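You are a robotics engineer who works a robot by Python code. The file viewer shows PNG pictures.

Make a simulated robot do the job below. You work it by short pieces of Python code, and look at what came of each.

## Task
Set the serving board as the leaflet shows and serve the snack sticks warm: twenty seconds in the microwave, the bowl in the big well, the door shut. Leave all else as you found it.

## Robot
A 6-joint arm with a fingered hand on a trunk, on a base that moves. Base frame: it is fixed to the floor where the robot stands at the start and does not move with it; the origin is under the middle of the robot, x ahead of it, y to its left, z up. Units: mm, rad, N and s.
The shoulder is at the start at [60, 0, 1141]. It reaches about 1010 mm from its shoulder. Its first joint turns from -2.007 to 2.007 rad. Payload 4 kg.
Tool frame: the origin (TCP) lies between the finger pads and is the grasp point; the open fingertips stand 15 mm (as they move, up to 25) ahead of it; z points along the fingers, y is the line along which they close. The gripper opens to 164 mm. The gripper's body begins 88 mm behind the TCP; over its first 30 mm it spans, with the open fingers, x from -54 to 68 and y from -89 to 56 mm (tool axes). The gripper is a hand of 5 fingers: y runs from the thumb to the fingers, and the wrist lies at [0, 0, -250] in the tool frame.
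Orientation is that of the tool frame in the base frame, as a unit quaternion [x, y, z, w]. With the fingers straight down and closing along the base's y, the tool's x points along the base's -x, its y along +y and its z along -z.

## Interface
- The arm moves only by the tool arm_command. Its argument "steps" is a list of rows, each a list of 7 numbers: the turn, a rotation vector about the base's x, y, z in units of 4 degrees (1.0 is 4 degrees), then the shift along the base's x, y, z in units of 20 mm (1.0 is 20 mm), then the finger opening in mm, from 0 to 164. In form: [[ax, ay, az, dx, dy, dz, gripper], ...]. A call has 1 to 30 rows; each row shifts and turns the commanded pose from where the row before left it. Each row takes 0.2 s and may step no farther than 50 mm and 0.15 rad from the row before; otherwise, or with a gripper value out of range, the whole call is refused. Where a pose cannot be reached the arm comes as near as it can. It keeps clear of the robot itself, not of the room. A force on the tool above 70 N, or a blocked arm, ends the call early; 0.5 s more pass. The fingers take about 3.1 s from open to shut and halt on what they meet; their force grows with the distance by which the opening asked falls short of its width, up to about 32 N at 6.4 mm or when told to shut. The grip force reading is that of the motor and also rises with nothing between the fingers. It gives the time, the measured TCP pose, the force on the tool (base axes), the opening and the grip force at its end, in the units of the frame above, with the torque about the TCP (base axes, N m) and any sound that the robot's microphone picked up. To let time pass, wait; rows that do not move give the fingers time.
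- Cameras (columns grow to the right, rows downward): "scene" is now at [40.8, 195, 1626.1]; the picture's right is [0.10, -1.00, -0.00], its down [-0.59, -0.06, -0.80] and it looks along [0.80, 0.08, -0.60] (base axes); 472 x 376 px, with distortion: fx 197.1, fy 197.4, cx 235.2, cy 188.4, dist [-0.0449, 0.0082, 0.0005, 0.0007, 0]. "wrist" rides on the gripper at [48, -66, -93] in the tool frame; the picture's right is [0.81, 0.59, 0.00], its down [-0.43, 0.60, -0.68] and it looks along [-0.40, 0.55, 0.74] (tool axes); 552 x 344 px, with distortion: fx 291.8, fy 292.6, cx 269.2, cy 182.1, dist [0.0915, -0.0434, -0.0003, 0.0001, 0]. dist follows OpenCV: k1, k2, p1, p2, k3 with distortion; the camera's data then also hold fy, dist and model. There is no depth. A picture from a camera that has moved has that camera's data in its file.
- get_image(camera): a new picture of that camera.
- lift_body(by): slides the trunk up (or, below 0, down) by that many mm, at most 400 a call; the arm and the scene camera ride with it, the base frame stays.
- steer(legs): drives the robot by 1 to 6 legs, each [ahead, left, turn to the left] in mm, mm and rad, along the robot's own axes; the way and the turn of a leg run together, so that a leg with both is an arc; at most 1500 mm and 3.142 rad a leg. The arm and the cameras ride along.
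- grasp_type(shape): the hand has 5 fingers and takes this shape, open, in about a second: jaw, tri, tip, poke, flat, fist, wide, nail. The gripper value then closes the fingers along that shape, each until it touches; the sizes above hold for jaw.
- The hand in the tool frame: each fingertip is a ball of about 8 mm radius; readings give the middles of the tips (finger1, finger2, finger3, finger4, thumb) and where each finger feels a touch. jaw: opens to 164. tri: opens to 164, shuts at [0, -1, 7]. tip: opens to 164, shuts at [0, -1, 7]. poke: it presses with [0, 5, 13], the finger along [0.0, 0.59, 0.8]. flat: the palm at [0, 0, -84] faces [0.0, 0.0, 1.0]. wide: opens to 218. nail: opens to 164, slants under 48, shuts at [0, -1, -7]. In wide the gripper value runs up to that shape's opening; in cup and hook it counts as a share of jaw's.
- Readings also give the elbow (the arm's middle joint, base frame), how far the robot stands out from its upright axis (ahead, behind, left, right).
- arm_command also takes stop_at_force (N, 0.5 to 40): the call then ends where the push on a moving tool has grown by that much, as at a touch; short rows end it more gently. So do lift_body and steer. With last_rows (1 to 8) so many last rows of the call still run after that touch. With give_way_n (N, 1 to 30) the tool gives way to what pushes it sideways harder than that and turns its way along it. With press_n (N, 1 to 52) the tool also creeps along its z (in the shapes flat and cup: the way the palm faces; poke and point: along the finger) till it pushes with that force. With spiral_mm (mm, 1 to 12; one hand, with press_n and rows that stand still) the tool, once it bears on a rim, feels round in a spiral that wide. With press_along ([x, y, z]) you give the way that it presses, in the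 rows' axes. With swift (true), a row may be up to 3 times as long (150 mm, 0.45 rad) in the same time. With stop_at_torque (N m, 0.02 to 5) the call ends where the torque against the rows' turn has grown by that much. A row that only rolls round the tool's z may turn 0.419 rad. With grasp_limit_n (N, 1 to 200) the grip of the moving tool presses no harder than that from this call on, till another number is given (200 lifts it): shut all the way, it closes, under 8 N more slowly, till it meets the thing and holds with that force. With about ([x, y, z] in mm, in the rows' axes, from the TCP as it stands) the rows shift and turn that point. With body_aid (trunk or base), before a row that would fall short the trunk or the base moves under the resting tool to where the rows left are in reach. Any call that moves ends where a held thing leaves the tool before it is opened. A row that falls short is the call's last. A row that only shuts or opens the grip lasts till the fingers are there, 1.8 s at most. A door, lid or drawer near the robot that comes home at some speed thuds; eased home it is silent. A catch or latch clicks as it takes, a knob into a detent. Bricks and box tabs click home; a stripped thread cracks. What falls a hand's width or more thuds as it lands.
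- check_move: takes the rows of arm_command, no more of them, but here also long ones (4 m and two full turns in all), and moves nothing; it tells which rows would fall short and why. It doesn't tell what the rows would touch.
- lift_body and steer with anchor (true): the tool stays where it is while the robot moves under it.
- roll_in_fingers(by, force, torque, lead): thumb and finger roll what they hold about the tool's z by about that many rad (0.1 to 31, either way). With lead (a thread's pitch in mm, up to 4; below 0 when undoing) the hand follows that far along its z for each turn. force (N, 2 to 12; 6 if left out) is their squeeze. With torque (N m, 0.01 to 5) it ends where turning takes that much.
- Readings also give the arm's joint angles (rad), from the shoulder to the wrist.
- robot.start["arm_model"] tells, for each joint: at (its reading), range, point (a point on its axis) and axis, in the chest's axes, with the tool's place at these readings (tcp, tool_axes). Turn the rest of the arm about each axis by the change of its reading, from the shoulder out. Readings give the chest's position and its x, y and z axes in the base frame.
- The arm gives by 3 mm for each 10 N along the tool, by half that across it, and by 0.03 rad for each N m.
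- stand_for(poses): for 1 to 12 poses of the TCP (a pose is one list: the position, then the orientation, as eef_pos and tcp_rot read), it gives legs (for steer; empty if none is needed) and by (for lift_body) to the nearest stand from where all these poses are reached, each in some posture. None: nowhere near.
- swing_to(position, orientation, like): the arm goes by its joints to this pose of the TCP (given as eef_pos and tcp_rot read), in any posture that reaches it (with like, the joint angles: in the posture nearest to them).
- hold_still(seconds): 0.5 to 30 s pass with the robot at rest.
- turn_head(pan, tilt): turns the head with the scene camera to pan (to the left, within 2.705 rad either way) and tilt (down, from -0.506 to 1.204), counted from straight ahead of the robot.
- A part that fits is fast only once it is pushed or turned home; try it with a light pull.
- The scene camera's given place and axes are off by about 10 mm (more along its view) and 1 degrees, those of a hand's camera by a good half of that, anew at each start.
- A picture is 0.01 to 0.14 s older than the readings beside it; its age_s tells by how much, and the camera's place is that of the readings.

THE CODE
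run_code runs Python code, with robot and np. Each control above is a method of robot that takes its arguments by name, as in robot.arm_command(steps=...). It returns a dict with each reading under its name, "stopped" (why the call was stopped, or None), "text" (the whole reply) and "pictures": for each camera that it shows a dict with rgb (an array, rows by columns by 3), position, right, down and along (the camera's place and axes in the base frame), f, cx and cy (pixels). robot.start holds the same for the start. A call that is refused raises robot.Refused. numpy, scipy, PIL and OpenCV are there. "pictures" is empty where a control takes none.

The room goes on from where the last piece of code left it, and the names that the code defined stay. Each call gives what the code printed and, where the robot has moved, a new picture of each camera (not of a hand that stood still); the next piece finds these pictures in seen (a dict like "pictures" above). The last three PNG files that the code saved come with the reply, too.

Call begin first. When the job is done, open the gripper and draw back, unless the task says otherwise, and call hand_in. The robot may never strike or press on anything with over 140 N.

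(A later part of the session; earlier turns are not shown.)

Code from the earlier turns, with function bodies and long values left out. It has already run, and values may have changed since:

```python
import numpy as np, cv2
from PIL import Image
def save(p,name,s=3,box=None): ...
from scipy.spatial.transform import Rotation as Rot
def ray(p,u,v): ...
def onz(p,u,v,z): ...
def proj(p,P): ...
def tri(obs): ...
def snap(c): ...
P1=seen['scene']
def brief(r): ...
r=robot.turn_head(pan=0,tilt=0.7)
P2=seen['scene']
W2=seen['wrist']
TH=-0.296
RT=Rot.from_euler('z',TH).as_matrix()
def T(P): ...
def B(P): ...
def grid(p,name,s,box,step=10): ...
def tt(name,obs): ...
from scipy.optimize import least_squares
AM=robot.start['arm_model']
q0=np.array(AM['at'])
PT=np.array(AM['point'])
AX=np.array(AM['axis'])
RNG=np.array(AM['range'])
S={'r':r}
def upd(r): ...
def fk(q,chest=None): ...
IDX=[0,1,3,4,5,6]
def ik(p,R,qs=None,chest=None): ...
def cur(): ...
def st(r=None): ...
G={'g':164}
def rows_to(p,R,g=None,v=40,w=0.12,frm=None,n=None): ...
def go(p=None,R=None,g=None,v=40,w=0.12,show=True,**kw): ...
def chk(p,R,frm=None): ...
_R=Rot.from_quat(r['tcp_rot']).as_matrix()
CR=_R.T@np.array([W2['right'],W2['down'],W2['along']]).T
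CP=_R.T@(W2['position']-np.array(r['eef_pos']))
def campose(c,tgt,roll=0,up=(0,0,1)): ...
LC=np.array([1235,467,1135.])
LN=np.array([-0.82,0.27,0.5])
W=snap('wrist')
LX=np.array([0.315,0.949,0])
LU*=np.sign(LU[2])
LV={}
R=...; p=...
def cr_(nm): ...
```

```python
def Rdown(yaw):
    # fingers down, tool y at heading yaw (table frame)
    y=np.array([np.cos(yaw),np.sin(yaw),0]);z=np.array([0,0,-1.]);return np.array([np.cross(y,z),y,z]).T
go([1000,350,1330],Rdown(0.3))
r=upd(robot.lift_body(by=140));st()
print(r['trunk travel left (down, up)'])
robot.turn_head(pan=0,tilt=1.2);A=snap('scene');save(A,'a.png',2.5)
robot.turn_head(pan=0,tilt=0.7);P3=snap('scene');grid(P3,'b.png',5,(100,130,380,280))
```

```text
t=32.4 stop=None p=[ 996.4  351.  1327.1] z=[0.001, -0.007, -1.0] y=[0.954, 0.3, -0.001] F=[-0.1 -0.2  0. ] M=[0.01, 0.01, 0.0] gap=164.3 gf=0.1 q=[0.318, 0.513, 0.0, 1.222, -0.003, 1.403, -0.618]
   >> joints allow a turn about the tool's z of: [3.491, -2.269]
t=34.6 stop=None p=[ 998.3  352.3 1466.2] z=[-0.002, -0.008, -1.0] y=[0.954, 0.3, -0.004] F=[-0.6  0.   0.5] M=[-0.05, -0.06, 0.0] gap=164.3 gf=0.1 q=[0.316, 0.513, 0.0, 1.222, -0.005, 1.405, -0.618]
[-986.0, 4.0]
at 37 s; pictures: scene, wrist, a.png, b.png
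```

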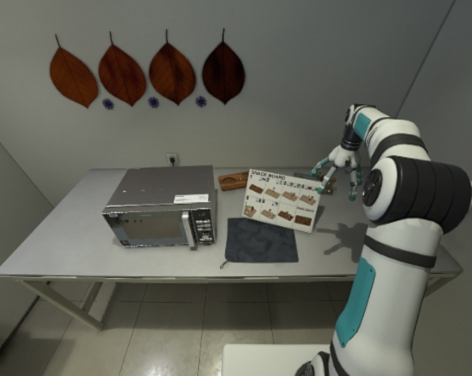

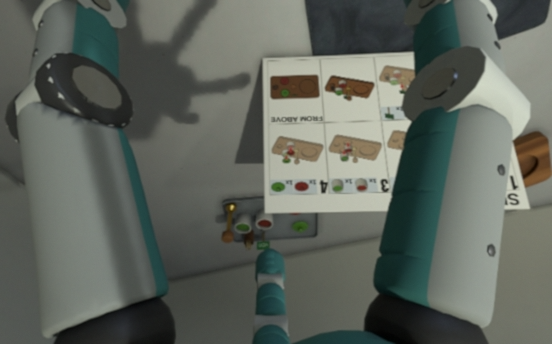

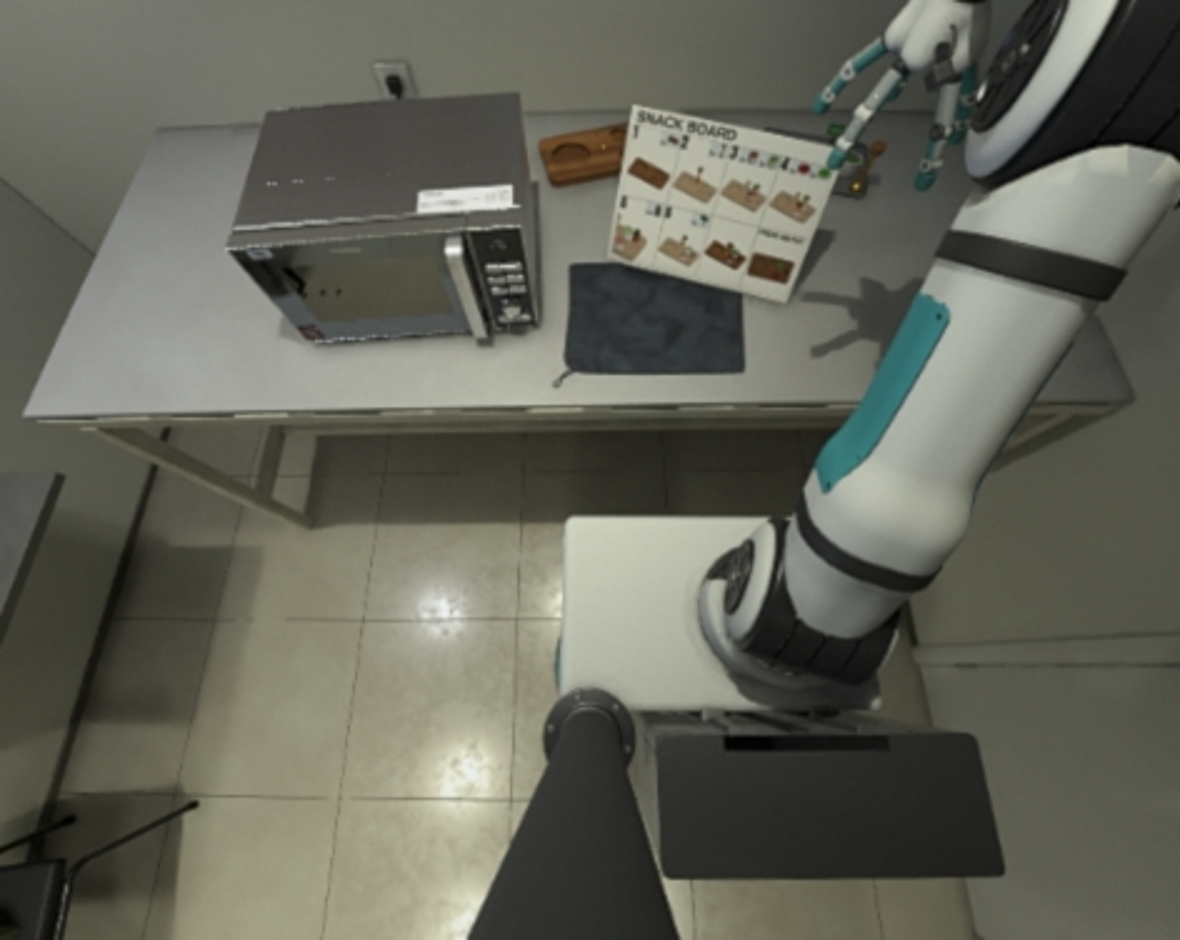

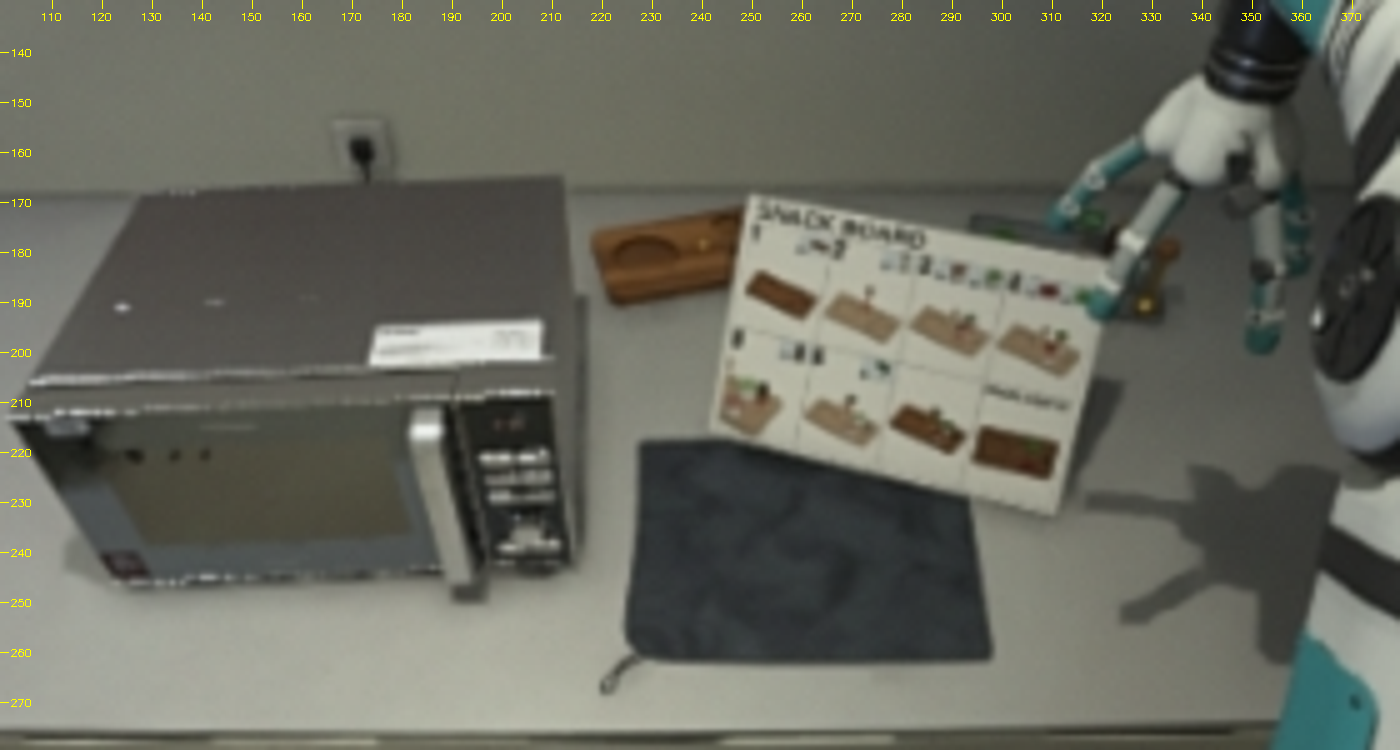

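```python
for z in (150,200,250,300,350):
    print(z,[T(onz(P1,u/3,v/3,z)) for u,v in[(358,622),(1010,772),(300,672),(700,700)]],T(onz(A,318/2.5,437/2.5,z)), T(onz(P2,150,296,z)))
print('legs',T(onz(P1,322/3,737/3,0)),T(onz(P1,1005/3,938/3,0)),T(onz(A,308/2.5,527/2.5,0)))
for z in (200,300,400,500,600): print('base corner',z,T(onz(A,568/2.5,518/2.5,z)),T(onz(P2,224,345,z)))
print(tt('base corner',[(A,568/2.5,518/2.5),(P2,224,345)]))
print('edge',[T(onz(A,u/2.5,v/2.5,995)) for u,v in[(25,415),(500,407),(800,404),(1135,400),(160,128),(560,112)]])
save(P1,'a.png',5,(80,150,400,330))
```

```text
150 [array([1275.7, 2013.7,  150. ]), array([1279.5, -359.3,  150. ]), array([ 987.6, 2007.6,  150. ]), array([1288.5,  605.3,  150. ])] [1175.5 1798.3  150. ] [1015.6 1408.4  150. ]
200 [array([1232.2, 1952. ,  200. ]), array([1235.8, -340.8,  200. ]), array([ 953.8, 1946.2,  200. ]), array([1244.5,  591.3,  200. ])] [1152.1 1767.7  200. ] [ 996.7 1387.8  200. ]
250 [array([1188.6, 1890.4,  250. ]), array([1192.1, -322.2,  250. ]), array([ 920. , 1884.7,  250. ]), array([1200.5,  577.3,  250. ])] [1128.6 1737.   250. ] [ 977.8 1367.1  250. ]
300 [array([1145.1, 1828.8,  300. ]), array([1148.5, -303.6,  300. ]), array([ 886.2, 1823.3,  300. ]), array([1156.6,  563.2,  300. ])] [1105.2 1706.4  300. ] [ 958.8 1346.5  300. ]
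350 [array([1101.6, 1767.2,  350. ]), array([1104.8, -285.1,  350. ]), array([ 852.3, 1761.9,  350. ]), array([1112.6,  549.2,  350. ])] [1081.8 1675.8  350. ] [ 939.9 1325.8  350. ]
legs [ 863.2 1852.5    0. ] [ 863.8 -348.9    0. ] [ 848.9 1851.8    0. ]
base corner 200 [833.4 799.5 200. ] [693.7 802.2 200. ]
base corner 300 [805.3 795.3 300. ] [674.8 797.5 300. ]
base corner 400 [777.3 791.1 400. ] [655.9 792.9 400. ]
base corner 500 [749.2 786.9 500. ] [637.  788.3 500. ]
base corner 600 [721.2 782.7 600. ] [618.1 783.6 600. ]
base corner [ 405.4  733.4 1725. ] [2.0, 2.0]
[ 405.4  733.4 1725. ]
edge [array([ 835.2, 1948. ,  995. ]), array([847.3, 910.6, 995. ]), array([855.8, 285.8, 995. ]), array([ 873.1, -463.5,  995. ]), array([1759.2, 1958.6,  995. ]), array([1789.2,  808.6,  995. ])]
at 37 s; pictures: a.png
```

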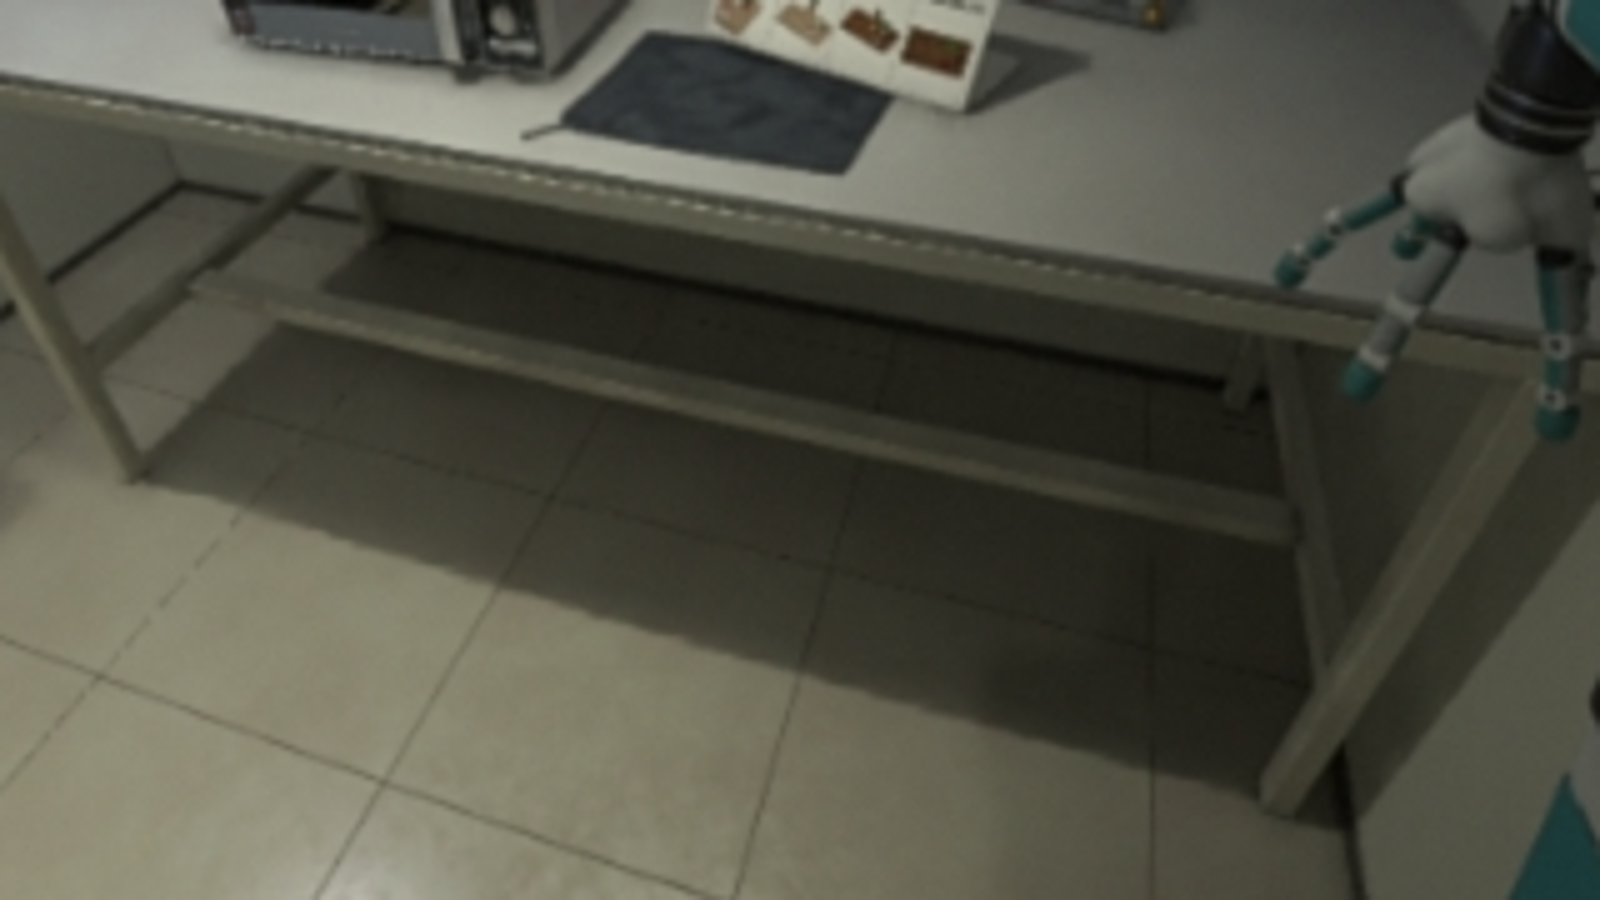

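```python
def base():
    x,y,h=S['r']['robot x, y, heading'];return T([x,y,0])[:2],round(h-TH,4)
r=upd(robot.steer(legs=[[230,0,0]]));st();print(base(),r['stands out'])
robot.turn_head(pan=0,tilt=0.8);P4=snap('scene');W4=snap('wrist')
grid(P4,'a.png',5,(100,100,380,280));save(W4['rgb'][::-1,::-1],'b.png',2.5)
```

```text
t=39.9 stop=None p=[1229.9  352.4 1466.3] z=[-0.004, -0.007, -1.0] y=[0.954, 0.3, -0.006] F=[ 0.3  0.2 -0.6] M=[-0.04, 0.02, -0.02] gap=164.3 gf=0.1 q=[0.316, 0.515, 0.0, 1.22, -0.005, 1.407, -0.616]
(array([583.2, 542.4]), 0.001) [742.0, 335.0, 315.0, 308.0]
at 41 s; pictures: scene, wrist, a.png, b.png
```

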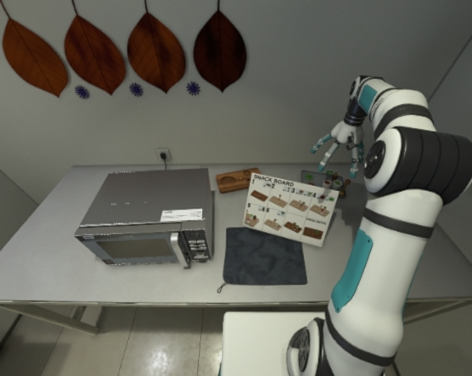

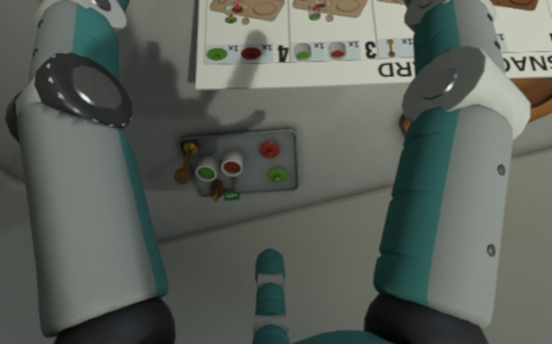

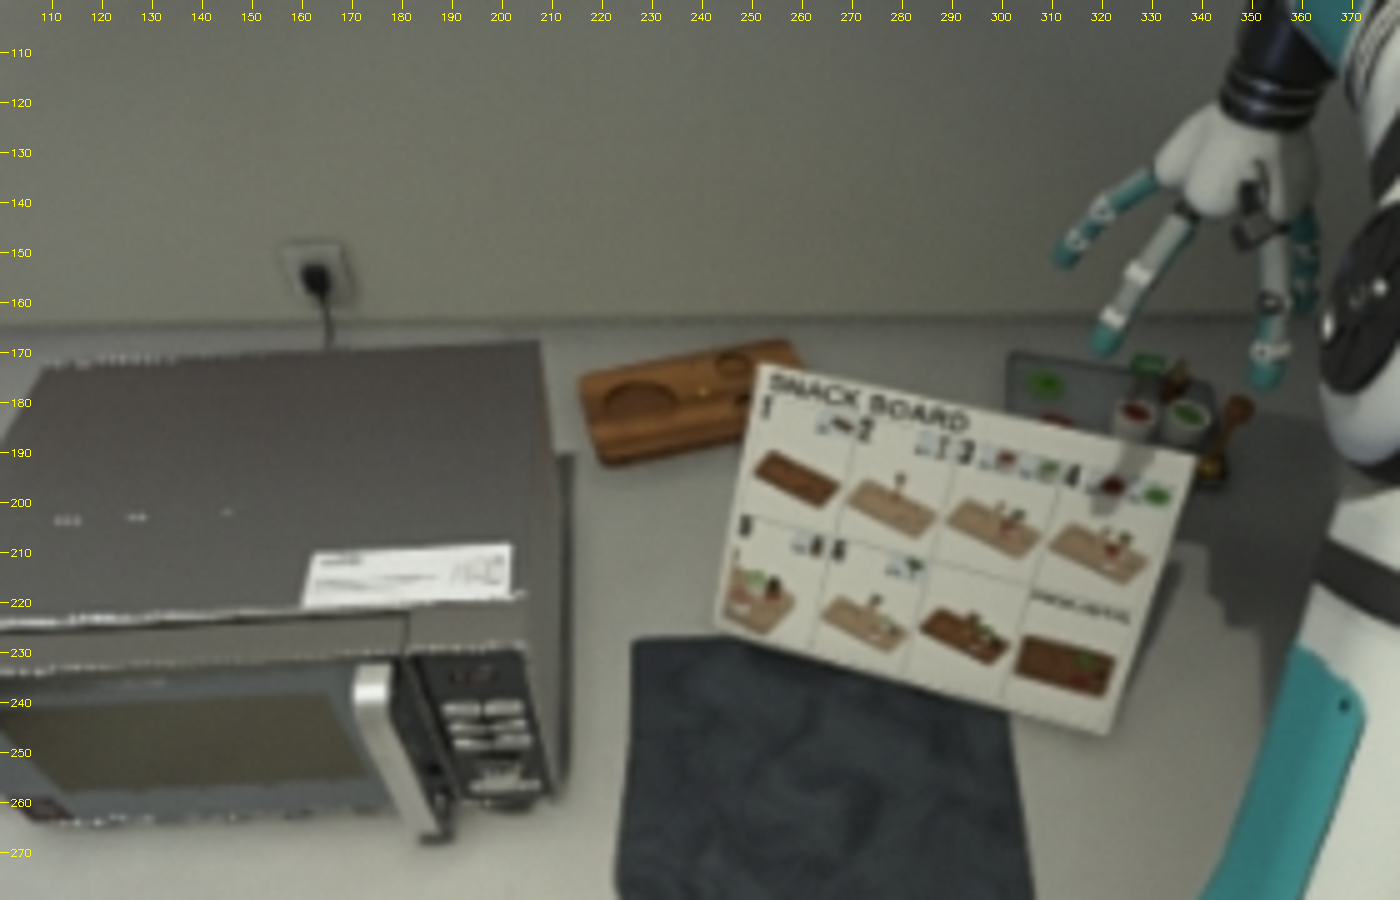

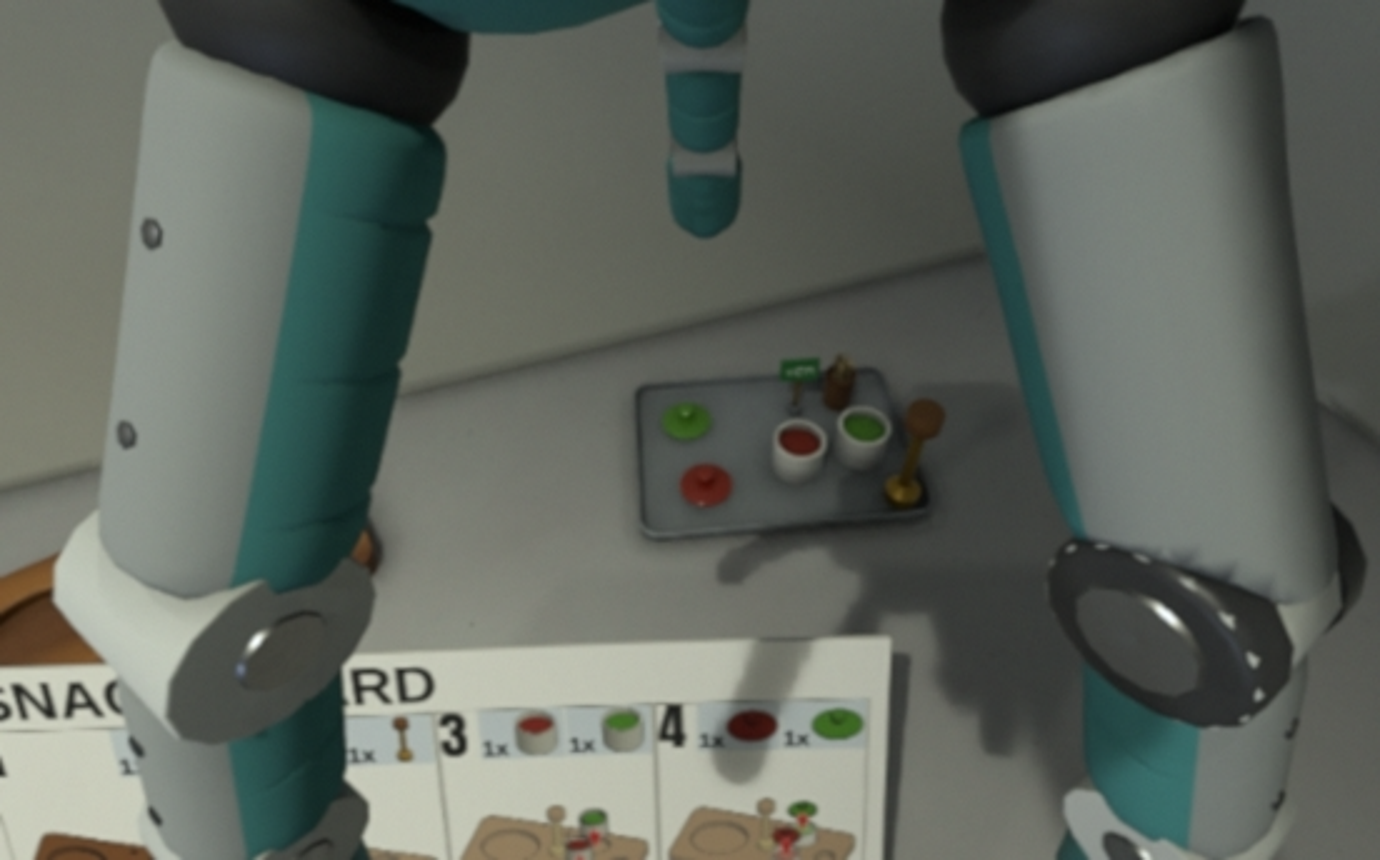

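```python
def fl(u,v,s=2.5): return (551-((u+.5)/s-.5),343-((v+.5)/s-.5))
tt('green lid',[(W4,*fl(686,418)),(P4,309,176)])
tt('red cup',[(W4,*fl(799,440)),(P4,326.7,181.7)])
tt('green cup',[(W4,*fl(863,427)),(P4,337,182.3)])
tt('post top',[(W4,*fl(924,418)),(P4,347.3,181.5)])
tt('post base',[(W4,*fl(903,490)),(P4,342,193)])
tt('flag',[(W4,*fl(799,370)),(P4,329.3,172.3)])
tt('leaf TR',[(W4,*fl(891,636)),(P4,339,190.5)])
print([T(onz(P4,u,v,1020)) for u,v in[(215.5,175),(220.5,189),(257,167.5),(240.3,177.5),(227.5,179)]])
for c,t in [((1230,600,1520),(1570,680,1020)),((1300,600,1480),(1400,500,1000))]:
    p,R=campose(c,t,np.pi,up=(1,0,0.5));q,e=ik(p,R);print(p,R[:,2],np.round(q,2).tolist(),e)
```

```text
green lid [1559.4  254.6 1076.7] [3.3, 3.3]
red cup [1486.7  175.  1098.3] [8.1, 8.1]
green cup [1489.2  110.6 1090.1] [11.0, 11.0]
post top [1464.3   70.8 1118.1] [13.7, 13.7]
post base [1457.    71.6 1027.3] [15.1, 15.1]
flag [1503.3  174.6 1161.5] [8.5, 8.5]
leaf TR [1258.8  246.5 1257. ] [10.0, 10.0]
[array([1626.9,  864.6, 1020. ]), array([1493.4,  823.1, 1020. ]), array([1707.1,  573.2, 1020. ]), array([1601.7,  694.6, 1020. ]), array([1586.8,  781. , 1020. ])]
[1296.1  616.  1418.5] [-0.1  0.1 -1. ] [-0.07, 0.69, 0.0, 1.1, 0.12, 1.41, -0.65] 28.82389564666464
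[1322.   575.7 1362.4] [-0.5 -0.1 -0.9] [-0.07, 0.81, 0.0, 1.11, -0.08, 1.41, -0.4] 122.28902923808155
at 41 s; pictures: none, as the robot has not moved
```

```python
def goq(q,n=None,show=True,w=0.1,**kw):
    qa=np.array(S['r']['joint angles']);q=np.array(q,float)
    if n is None:
        pa=[fk(qa+(q-qa)*t) for t in np.linspace(0,1,21)]
        L=max(np.linalg.norm(pa[i+1][0]-pa[i][0]) for i in range(20))*20
        A_=max(Rot.from_matrix(pa[i+1][1]@pa[i][1].T).magnitude() for i in range(20))*20
        n=int(np.ceil(max(L/42,A_/0.125,1)))
    rows=[];prev=fk(qa)[:2]
    for i in range(1,n+1):
        nx=fk(qa+(q-qa)*i/n)[:2];rows+=rows_to(*nx,frm=prev,n=1);prev=nx
    for i in range(0,len(rows),30):
        r=upd(robot.arm_command(steps=rows[i:i+30],**kw))
        if r['stopped']:break
    if show: st()
    return r
q=np.array(S['r']['joint angles']);q[0]=1.5;q[1]=0.3;q[3]=1.5;q[5]=1.34
print(fk(q)[0])
r=goq(q);print(r['stands out'])
robot.turn_head(pan=0,tilt=0.8);P5=snap('scene')
```

```text
[ 683.1    0.  1480. ]
t=45.6 stop=None p=[ 681.3   -1.5 1478.6] z=[-0.008, -0.002, -1.0] y=[0.639, -0.769, -0.004] F=[0.2 0.2 0.1] M=[0.01, -0.01, 0.02] gap=164.3 gf=0.1 q=[1.501, 0.298, 0.0, 1.499, -0.007, 1.34, -0.621]
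   >> joints allow a turn about the tool's z of: [3.491, -2.269]
[308.0, 335.0, 315.0, 644.0]
at 47 s; pictures: scene, wrist
```

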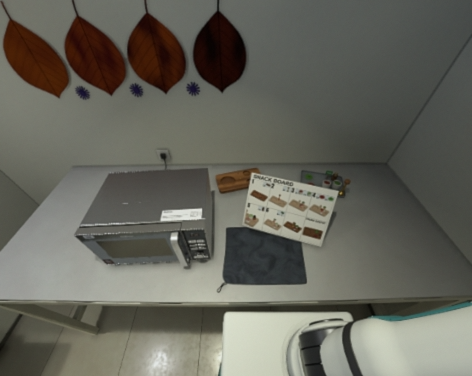

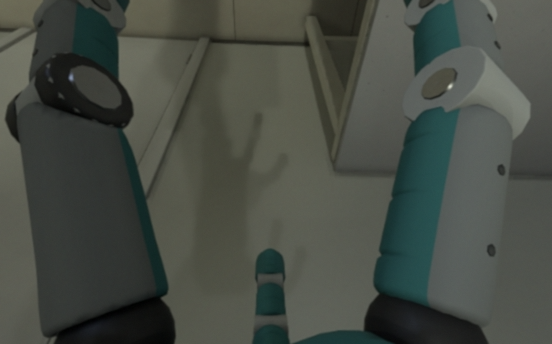

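```python
q=np.array(S['r']['joint angles']);q[6]=-2.9;q[1]=0.55;q[3]=1.6;q[5]=0.75
print(fk(q)[0],fk(q)[1][:,2])
r=goq(q);W5=snap('wrist');save(W5,'a.png',2.5)
```

```text
[ 686.9  -94.5 1304.9] [ 0.  -0.2 -1. ]
t=50.8 stop=None p=[ 692.4  -92.  1307.4] z=[0.011, -0.24, -0.971] y=[0.17, 0.957, -0.235] F=[ 0.2 -0.1 -0.4] M=[-0.01, 0.04, -0.04] gap=164.3 gf=0.1 q=[1.492, 0.541, 0.0, 1.611, -0.01, 0.747, -2.887]
   >> joints allow a turn about the tool's z of: [5.76, 0.0]
at 51 s; pictures: scene, wrist, a.png
```

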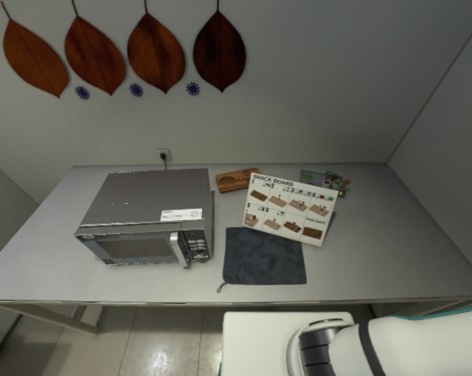

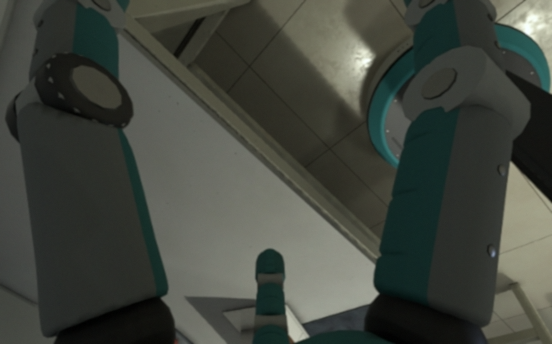

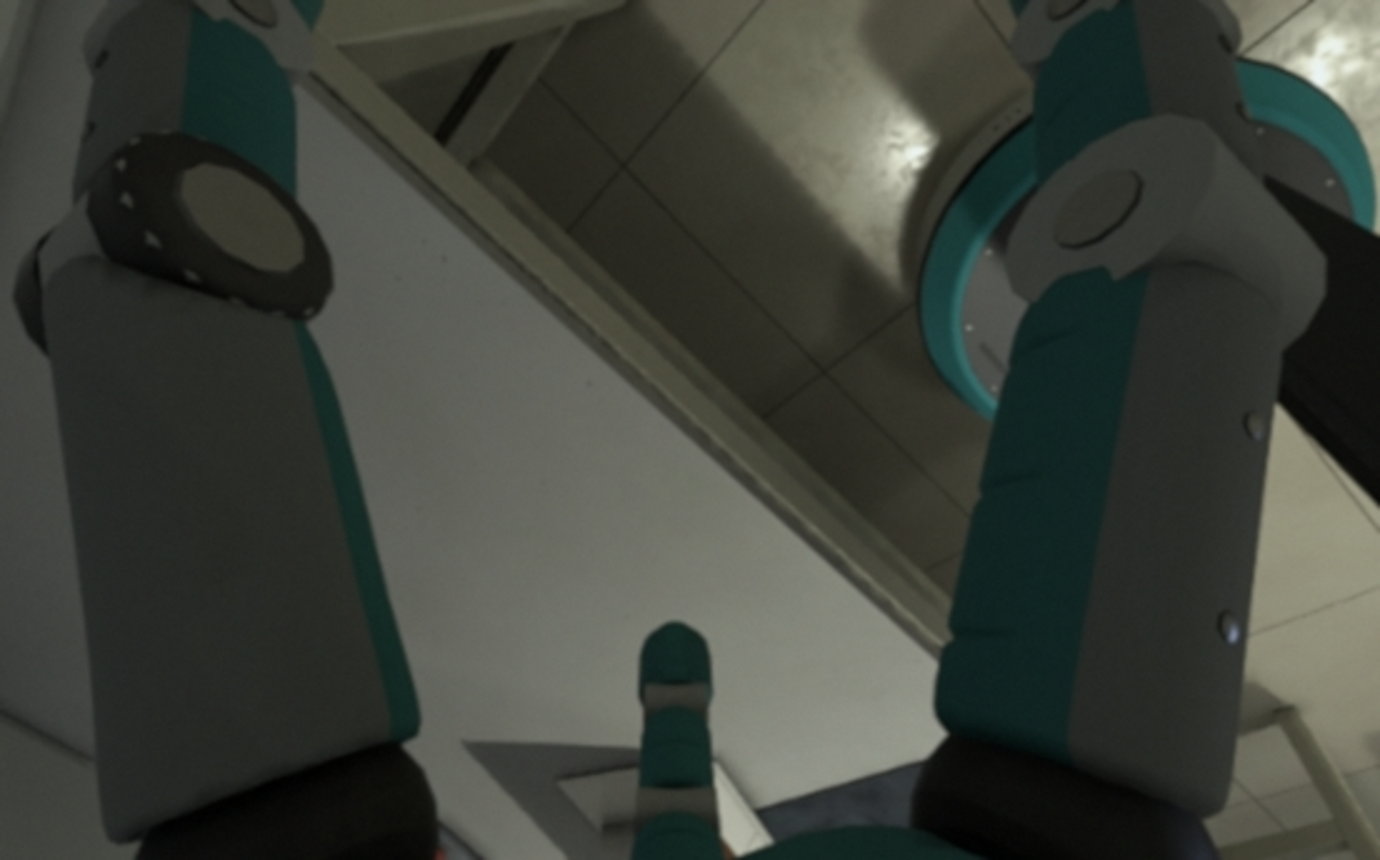

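```python
for z in(250,290,330): print(z,[T(onz(W5,u/2.5,v/2.5,z)) for u,v in[(490,162),(765,418),(930,570)]],T(onz(P1,700/3,700/3,z)))
print([T(onz(W5,u/2.5,v/2.5,995)) for u,v in[(310,75),(600,345),(940,660),(557,779),(718,762)]])
print([T(onz(W5,u/2.5,v/2.5,250)) for u,v in[(918,300),(940,380),(960,185)]])
def chest_at(a,l,z,h=0):
    return (B([a,l,z]),Rot.from_euler('z',TH+h).as_matrix())
for zc in (1300,1380,1458):
  for tgt in ([1600,695,1150],[1660,150,1060],[1650,620,1060]):
    for tilt in (0,):
        c=chest_at(790,tgt[1],zc)
        q,e=ik(np.array(tgt),Rdown(0),[0,0.9,0,0.8,0,1.2,0],c);print(zc,tgt,np.round(q,2).tolist(),round(e,1),fk(q,c)[2][3])
```

```text
250 [array([1175.9, -297.6,  250. ]), array([1140.6,  324.4,  250. ]), array([1116.,  785.,  250.])] [1200.5  577.3  250. ]
290 [array([1157.2, -291.6,  290. ]), array([1123.2,  308.9,  290. ]), array([1099.4,  753.6,  290. ])] [1165.4  566.   290. ]
330 [array([1138.6, -285.7,  330. ]), array([1105.7,  293.4,  330. ]), array([1082.8,  722.3,  330. ])] [1130.2  554.8  330. ]
[array([ 869.2, -282. ,  995. ]), array([862.4, -70.6, 995. ]), array([851.8, 277.7, 995. ]), array([1250.6,  219.7,  995. ]), array([1088.4,  283.7,  995. ])]
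[array([815.1, 312.8, 250. ]), array([868.2, 451. , 250. ]), array([676.1, 208. , 250. ])]
1300 [1600, 695, 1150] [-0.0, 1.13, 0.0, 0.57, -0.0, 1.41, 0.0] 7.8 [1184.5  695.  1414.9]
1300 [1660, 150, 1060] [-0.0, 1.45, 0.0, 0.21, -0.0, 1.4, 0.0] 38.8 [1203.5  150.  1304.4]
1300 [1650, 620, 1060] [-0.0, 1.44, 0.0, 0.22, -0.0, 1.41, 0.0] 31.1 [1203.5  620.  1306.7]
1380 [1600, 695, 1150] [-0.0, 1.27, 0.0, 0.52, -0.0, 1.35, 0.0] 0.0 [1196.8  695.  1448.9]
1380 [1660, 150, 1060] [-0.0, 1.55, 0.0, 0.21, -0.0, 1.3, 0.0] 41.2 [1202.1  150.  1348.5]
1380 [1650, 620, 1060] [-0.0, 1.55, 0.0, 0.21, -0.0, 1.31, 0.0] 33.5 [1202.1  620.  1348.4]
1458 [1600, 695, 1150] [-0.0, 1.39, 0.0, 0.49, -0.0, 1.27, 0.0] 0.0 [1202.6  695.  1483.8]
1458 [1660, 150, 1060] [-0.0, 1.65, 0.0, 0.21, -0.0, 1.18, 0.0] 49.6 [1197.2  150.  1392. ]
1458 [1650, 620, 1060] [-0.0, 1.65, 0.0, 0.21, -0.0, 1.2, 0.0] 41.9 [1197.2  620.  1391.7]
at 51 s; pictures: none, as the robot has not moved
```

```python
best=[]
for roll in np.radians(np.arange(0,360,30)):
  for c in ([700,-120,1300],[640,-200,1300],[760,-150,1250]):
    p,R=campose(c,[680,540,950],roll);q,e=ik(p,R)
    if e<1: print(c,round(np.degrees(roll)),p,np.round(R[:,2],2).tolist(),np.round(q,2).tolist())
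```

```text
at 51 s; pictures: none, as the robot has not moved
```

```python
print(T(A['position']))
for z in (1250,1300,1350): print(z,T(onz(A,700/2.5,712/2.5,z))-[351,543,0],T(onz(A,568/2.5,518/2.5,z))-[351,543,0])
rs=np.random.RandomState(0)
def ikall(p,R,chest=None,n=8):
    out=[]
    seeds=[S['r']['joint angles']]+[[0,0.8,0,1.2,a,b,c] for a in(-2,0,2) for b in (-0.8,0.8) for c in (-2,2)]
    for s in seeds:
        q,e=ik(p,R,s,chest)
        if e<1 and not any(np.abs(q-o).max()<0.05 for o in out): out.append(q)
    return out
for roll in np.radians(np.arange(90,300,45)):
  for c in ([700,-120,1250],):
    p,R=campose(c,[680,540,750],roll)
    print(round(np.degrees(roll)),p,np.round(R[:,2],2).tolist(),[np.round(q,2).tolist() for q in ikall(p,R)])
```

```text
[ 357.4  728.2 1896.6]
1250 [ -52.    51.3 1250. ] [ 187.8  212.4 1250. ]
1300 [ -47.5   61.7 1300. ] [ 173.8  210.3 1300. ]
1350 [ -43.   72. 1350.] [ 159.8  208.2 1350. ]
90 [ 699.5  -22.6 1176.3] [0.66, 0.61, -0.44] []
135 [ 698.8  -23.7 1175. ] [0.47, 0.31, -0.83] [[1.67, 0.99, 0.0, 1.3, -2.67, -1.29, -1.53], [1.67, 0.99, 0.0, 1.3, 0.47, 1.29, 1.61]]
180 [ 697.2  -24.2 1174.4] [-0.0, 0.18, -0.98] [[1.48, 0.83, 0.0, 1.48, 0.01, 1.01, 2.57]]
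225 [ 695.4  -23.8 1174.9] [-0.49, 0.28, -0.83] [[1.3, 1.02, 0.0, 1.24, -0.42, 1.36, -2.8], [1.3, 1.02, 0.0, 1.24, 2.73, -1.36, 0.34]]
270 [ 694.6  -22.8 1176.2] [-0.69, 0.57, -0.45] []
at 51 s; pictures: none, as the robot has not moved
```

```python
r=goq([1.3, 1.0, 0.0, 1.24, -0.42, 1.38, -2.8]);W6=snap('wrist')
im=W6['rgb'].copy()
for a in (-50,0,50,100,150):
  pts=proj(W6,[B([583+a,542-100,z]) for z in range(300,1400,100)])
  for x in pts: cv2.circle(im,(int(x[0]),int(x[1])),1,(255,0,0) if a==0 else (255,255,0),-1)
save(im,'a.png',2.5)
```

```text
t=52.8 stop=None p=[ 695.8  -23.2 1189.3] z=[-0.493, 0.289, -0.821] y=[-0.015, 0.94, 0.34] F=[ 0.  -1.1 -0.6] M=[0.01, 0.0, 0.03] gap=164.3 gf=0.2 q=[1.304, 1.002, 0.0, 1.236, -0.419, 1.382, -2.8]
   >> joints allow a turn about the tool's z of: [5.76, -0.175]
at 53 s; pictures: scene, wrist, a.png
```

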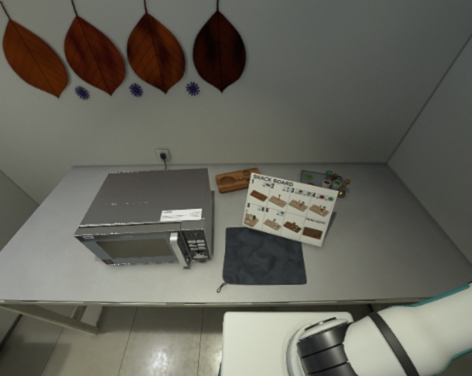

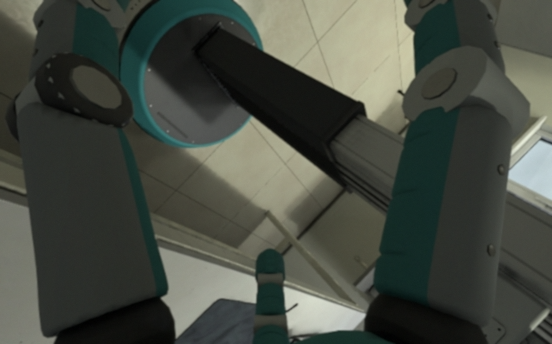

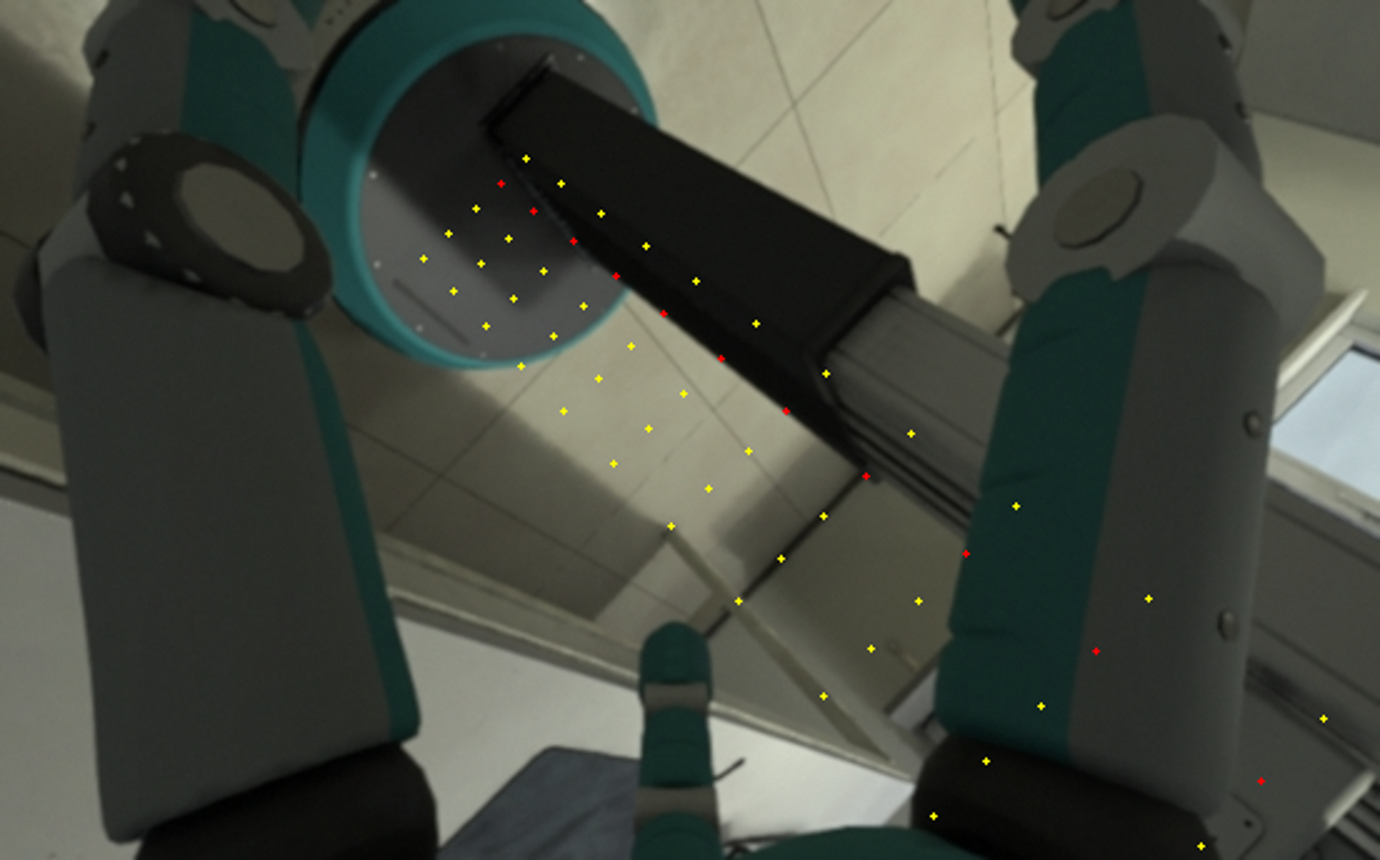

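```python
r=goq([1.3,0.45,0,1.3,0,1.38,-1.6],show=False)
r=goq([0.1,0.5,0,1.25,0,1.38,-0.6])
t0=r['clock']
r=upd(robot.steer(legs=[[205,0,0]]));st();print(base(),r['clock']-t0)
```

```text
t=60.5 stop=None p=[1249.6  481.9 1467.2] z=[0.018, -0.003, -1.0] y=[0.878, 0.478, 0.014] F=[-0.1 -1.2  0.1] M=[0.03, 0.01, -0.03] gap=164.3 gf=0.0 q=[0.105, 0.478, 0.0, 1.271, 0.0, 1.374, -0.602]
   >> joints allow a turn about the tool's z of: [3.491, -2.269]
t=62.6 stop=None p=[1454.7  483.6 1469.3] z=[0.018, -0.003, -1.0] y=[0.876, 0.482, 0.014] F=[ 0.5 -0.2 -0.5] M=[-0.02, -0.01, -0.03] gap=164.3 gf=0.0 q=[0.105, 0.475, 0.0, 1.274, 0.0, 1.372, -0.602]
(array([789.3, 544.1]), -0.001) 2.1000000000000014
at 63 s; pictures: scene, wrist
```

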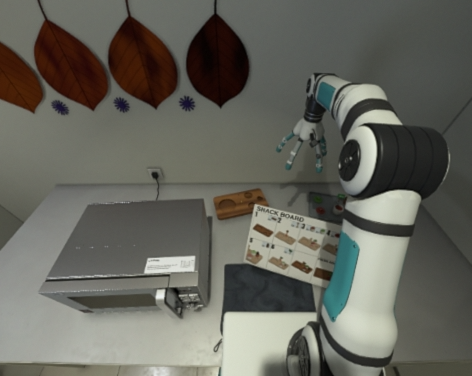

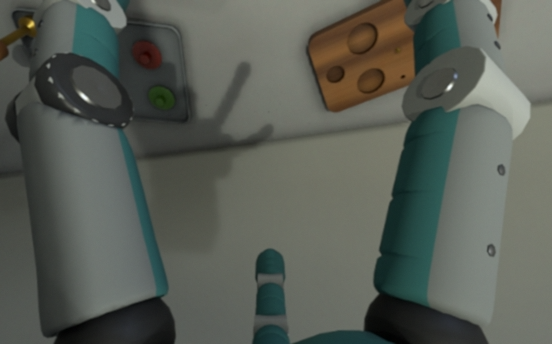

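```python
tt('leaf TR',[(W4,*fl(891,636)),(LV['TR'],175,294.5),(P5,339,190.5),(P2,330,160.5)])
tt('leaf BR',[(LV['BR'],551-(130+(1685-930)/3),343-(40+680/3)),(W2,166.5,84.5),(P5,321,246.5),(W5,718/2.5,762/2.5)])
tt('leaf BL',[(LV['BL'],551-(130+76/3),343-(40+698/3)),(W2,255.5,227.5),(P5,242.3,224)])
P6=seen['scene'];W7=seen['wrist']
tt('leaf TL',[(P2,250.5,147.5),(P1,232.3,115.7),(P5,251.3,172),(P6,254.5,204)])
grid(P6,'a.png',4,(30,160,370,330))
```

```text
leaf TR [1267.1  240.7 1246.4] [10.0, 12.8, 13.5, 9.3]
leaf BR [1108.9  295.5  991.8] [12.0, 7.3, 13.2, 11.5]
leaf BL [1237.3  689.4  992.8] [5.7, 12.0, 6.9]
leaf TL [1382.6  642.9 1259.6] [1.6, 6.3, 1.9, 6.0]
at 63 s; pictures: a.png
```

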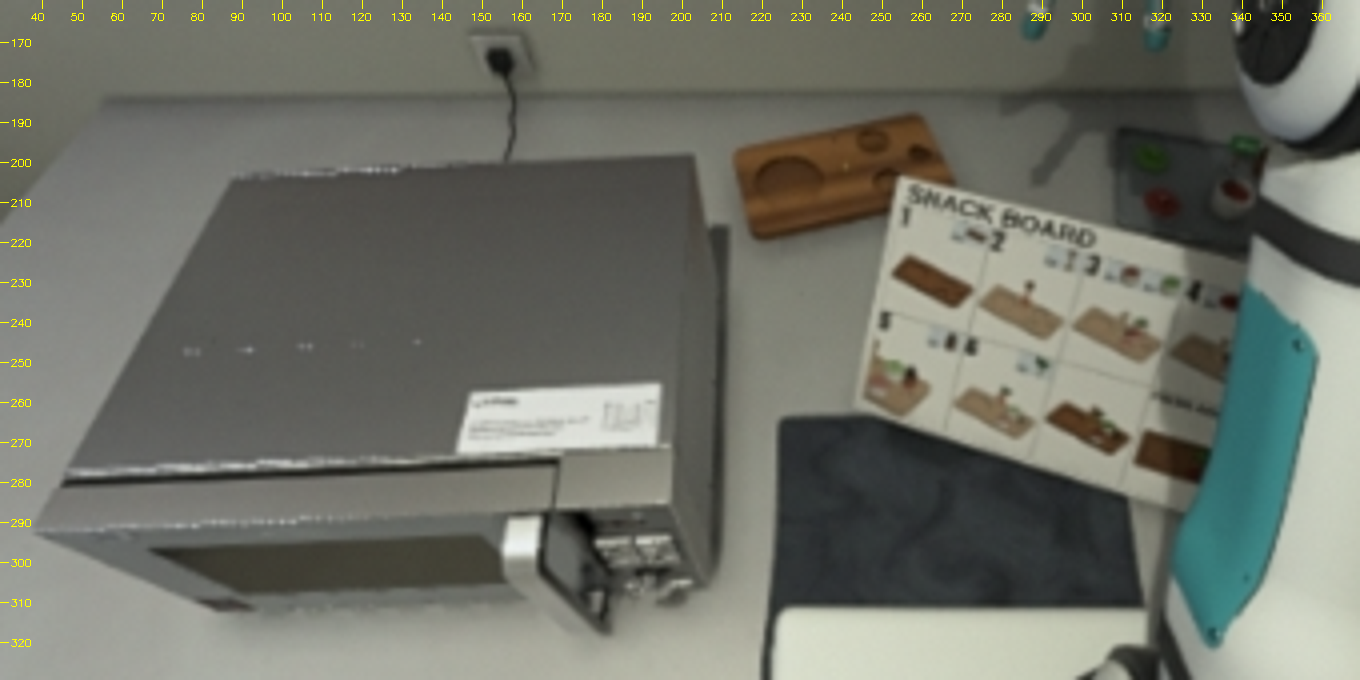

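```python
m1=tt('mw TFR',[(P2,208,183),(P1,184.7,124.3),(P6,197,286)])
m2=tt('mw TBR',[(P2,210,143.5),(P1,204.7,111),(P6,203,198)])
m3=tt('mw TFL',[(P2,88,189),(P1,115,120.5),(P6,38,292)])
def boxd(P,c,R,h):
    d=np.abs((P-c)@R)-h
    return np.linalg.norm(np.maximum(d,0),axis=-1)+np.minimum(d.max(-1),0)
Rz=lambda a:Rot.from_euler('z',a).as_matrix()
OB={}
Rm=Rz(0.085)
OB['mw']=(np.array([1055,843,1135.])+Rm@[183,252,0],Rm,np.array([190,258,140.]))
lBL=np.array([1237,689,993.]);lBR=np.array([1105,292,993.]);lTL=np.array([1385,641,1258.]);lTR=np.array([1260,243,1255.])
lx=(lBL-lBR)/np.linalg.norm(lBL-lBR);lu=(lTL+lTR-lBL-lBR);lu-=lx*(lu@lx);lu/=np.linalg.norm(lu)
OB['leaf']=((lBL+lBR+lTL+lTR)/4,np.array([lx,lu,np.cross(lx,lu)]).T,np.array([213,155,6.]))
OB['wall']=(np.array([1890,500,1500.]),np.eye(3),np.array([100,3000,2000.]))
OB['rwall']=(np.array([1000,-560,1500.]),np.eye(3),np.array([3000,100,2000.]))
OB['table']=(np.array([1325,750,945.]),np.eye(3),np.array([470,1210,50.]))
def spheres(q,chest=None):
    p,R,pts=fk(q,chest);o=[]
    def seg(a,b,r0,r1,n,nm):
        for t in np.linspace(0,1,n): o.append((nm,a+(b-a)*t,r0+(r1-r0)*t))
    seg(pts[1],pts[3],75,75,5,'upper');seg(pts[3],pts[4],75,65,3,'elbow');seg(pts[4],pts[5],60,55,7,'fore')
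    seg(pts[5],p-R[:,2]*170,55,45,3,'wrist');o.append(('palm',p-R[:,2]*115,60))
    o.append(('cam',p+R@[50,-68,-105],25))
    for i,f in enumerate(S['r']['fingertips']):
        f=np.array(f);b=np.array([f[0],f[1],0.]);b=b/(np.linalg.norm(b)+1e-6)*45+[0,0,-90]
        m=(f+b)/2+np.array([b[0],b[1],0])*0.25
        seg(p+R@b,p+R@m,15,13,3,'f%d'%i);seg(p+R@m,p+R@f,13,9,3,'f%d'%i)
    return o
def clear(q,chest=None,skip=()):
    sp=spheres(q,chest);P=np.array([s[1] for s in sp]);r=np.array([s[2] for s in sp]);o={}
    for k,b in OB.items():
        if k in skip: continue
        d=boxd(P,*b)-r;i=d.argmin();o[k]=(round(float(d[i])),sp[i][0])
    return o
def plan(way,chest=None,frm=None,qs=None,quiet=False):
    p0,R0=frm or cur();q=np.array(qs if qs is not None else S['r']['joint angles']);worst={};em=0
    for p,R in way:
        p=np.array(p,float);dr=Rot.from_matrix(R@R0.T).as_rotvec()
        n=max(1,int(max(np.linalg.norm(p-p0)/30,np.linalg.norm(dr)/0.2)))
        for t in np.arange(1,n+1)/n:
            q,e=ik(p0+(p-p0)*t,Rot.from_rotvec(dr*t).as_matrix()@R0,q,chest);em=max(em,e)
            for k,v in clear(q,chest).items():
                if k not in worst or v[0]<worst[k][0]:worst[k]=v
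        p0,R0=p,R
    if not quiet: print('plan err',round(em,1),np.round(q,2).tolist(),{k:v for k,v in worst.items() if v[0]<150})
    return em,min(v[0] for v in worst.values()),q
def Rt(yaw,tilt=0,az=0):
    # fingers down, y at heading yaw, then fingers tilted toward heading az
    return Rot.from_rotvec(np.array([np.sin(az),-np.cos(az),0])*tilt).as_matrix()@Rdown(yaw)
def lookpose(tgt,R,d,off=(0,-0.12)):
    a=R@CR@np.array([off[0],off[1],1]);a/=np.linalg.norm(a)
    return np.array(tgt)-a*d-R@CP
BC=np.array([1600,700,1020.])
for yaw in (0.6,1.3,2.2,-0.3,-1.0,3.0):
    R=Rt(yaw,0.0);p=lookpose(BC,R,420);print(yaw,p);plan([(p,R)])
```

```text
mw TFR [1034.6  840.6 1281.8] [2.7, 12.3, 11.6]
mw TBR [1403.1  869.8 1274.3] [1.8, 7.0, 6.4]
mw TFL [1000.9 1339.  1281.5] [1.4, 8.5, 7.4]
0.6 [1436.1  704.3 1269.7]
plan err 0.0 [-0.26, 0.67, 0.0, 1.49, 0.0, 0.99, -0.34] {'mw': (79, 'f1'), 'leaf': (13, 'f4')}
1.3 [1471.9  597.6 1269.7]
plan err 0.0 [-0.08, 0.71, 0.0, 1.41, 0.0, 1.02, -1.22] {'leaf': (0, 'f0')}
2.2 [1600.5  536.  1269.7]
plan err 0.6 [0.02, 1.21, 0.0, 0.51, 0.0, 1.41, -2.21] {'leaf': (120, 'f1'), 'wall': (95, 'f3')}
-0.3 [1501.4  831.1 1269.7]
plan err 0.0 [-0.41, 0.99, 0.0, 0.91, 0.0, 1.23, 0.71] {'mw': (1, 'f4'), 'leaf': (75, 'f3')}
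-1.0 [1609.   863.8 1269.7]
plan err 49.7 [-0.39, 1.36, 0.0, 0.26, 0.0, 1.41, 1.4] {'mw': (66, 'f3'), 'leaf': (115, 'f4'), 'wall': (119, 'f1')}
3.0 [1718.   586.1 1269.7]
plan err 84.5 [-0.04, 1.39, 0.0, 0.21, 0.0, 1.37, -2.95] {'wall': (38, 'f4')}
at 63 s; pictures: none, as the robot has not moved
```

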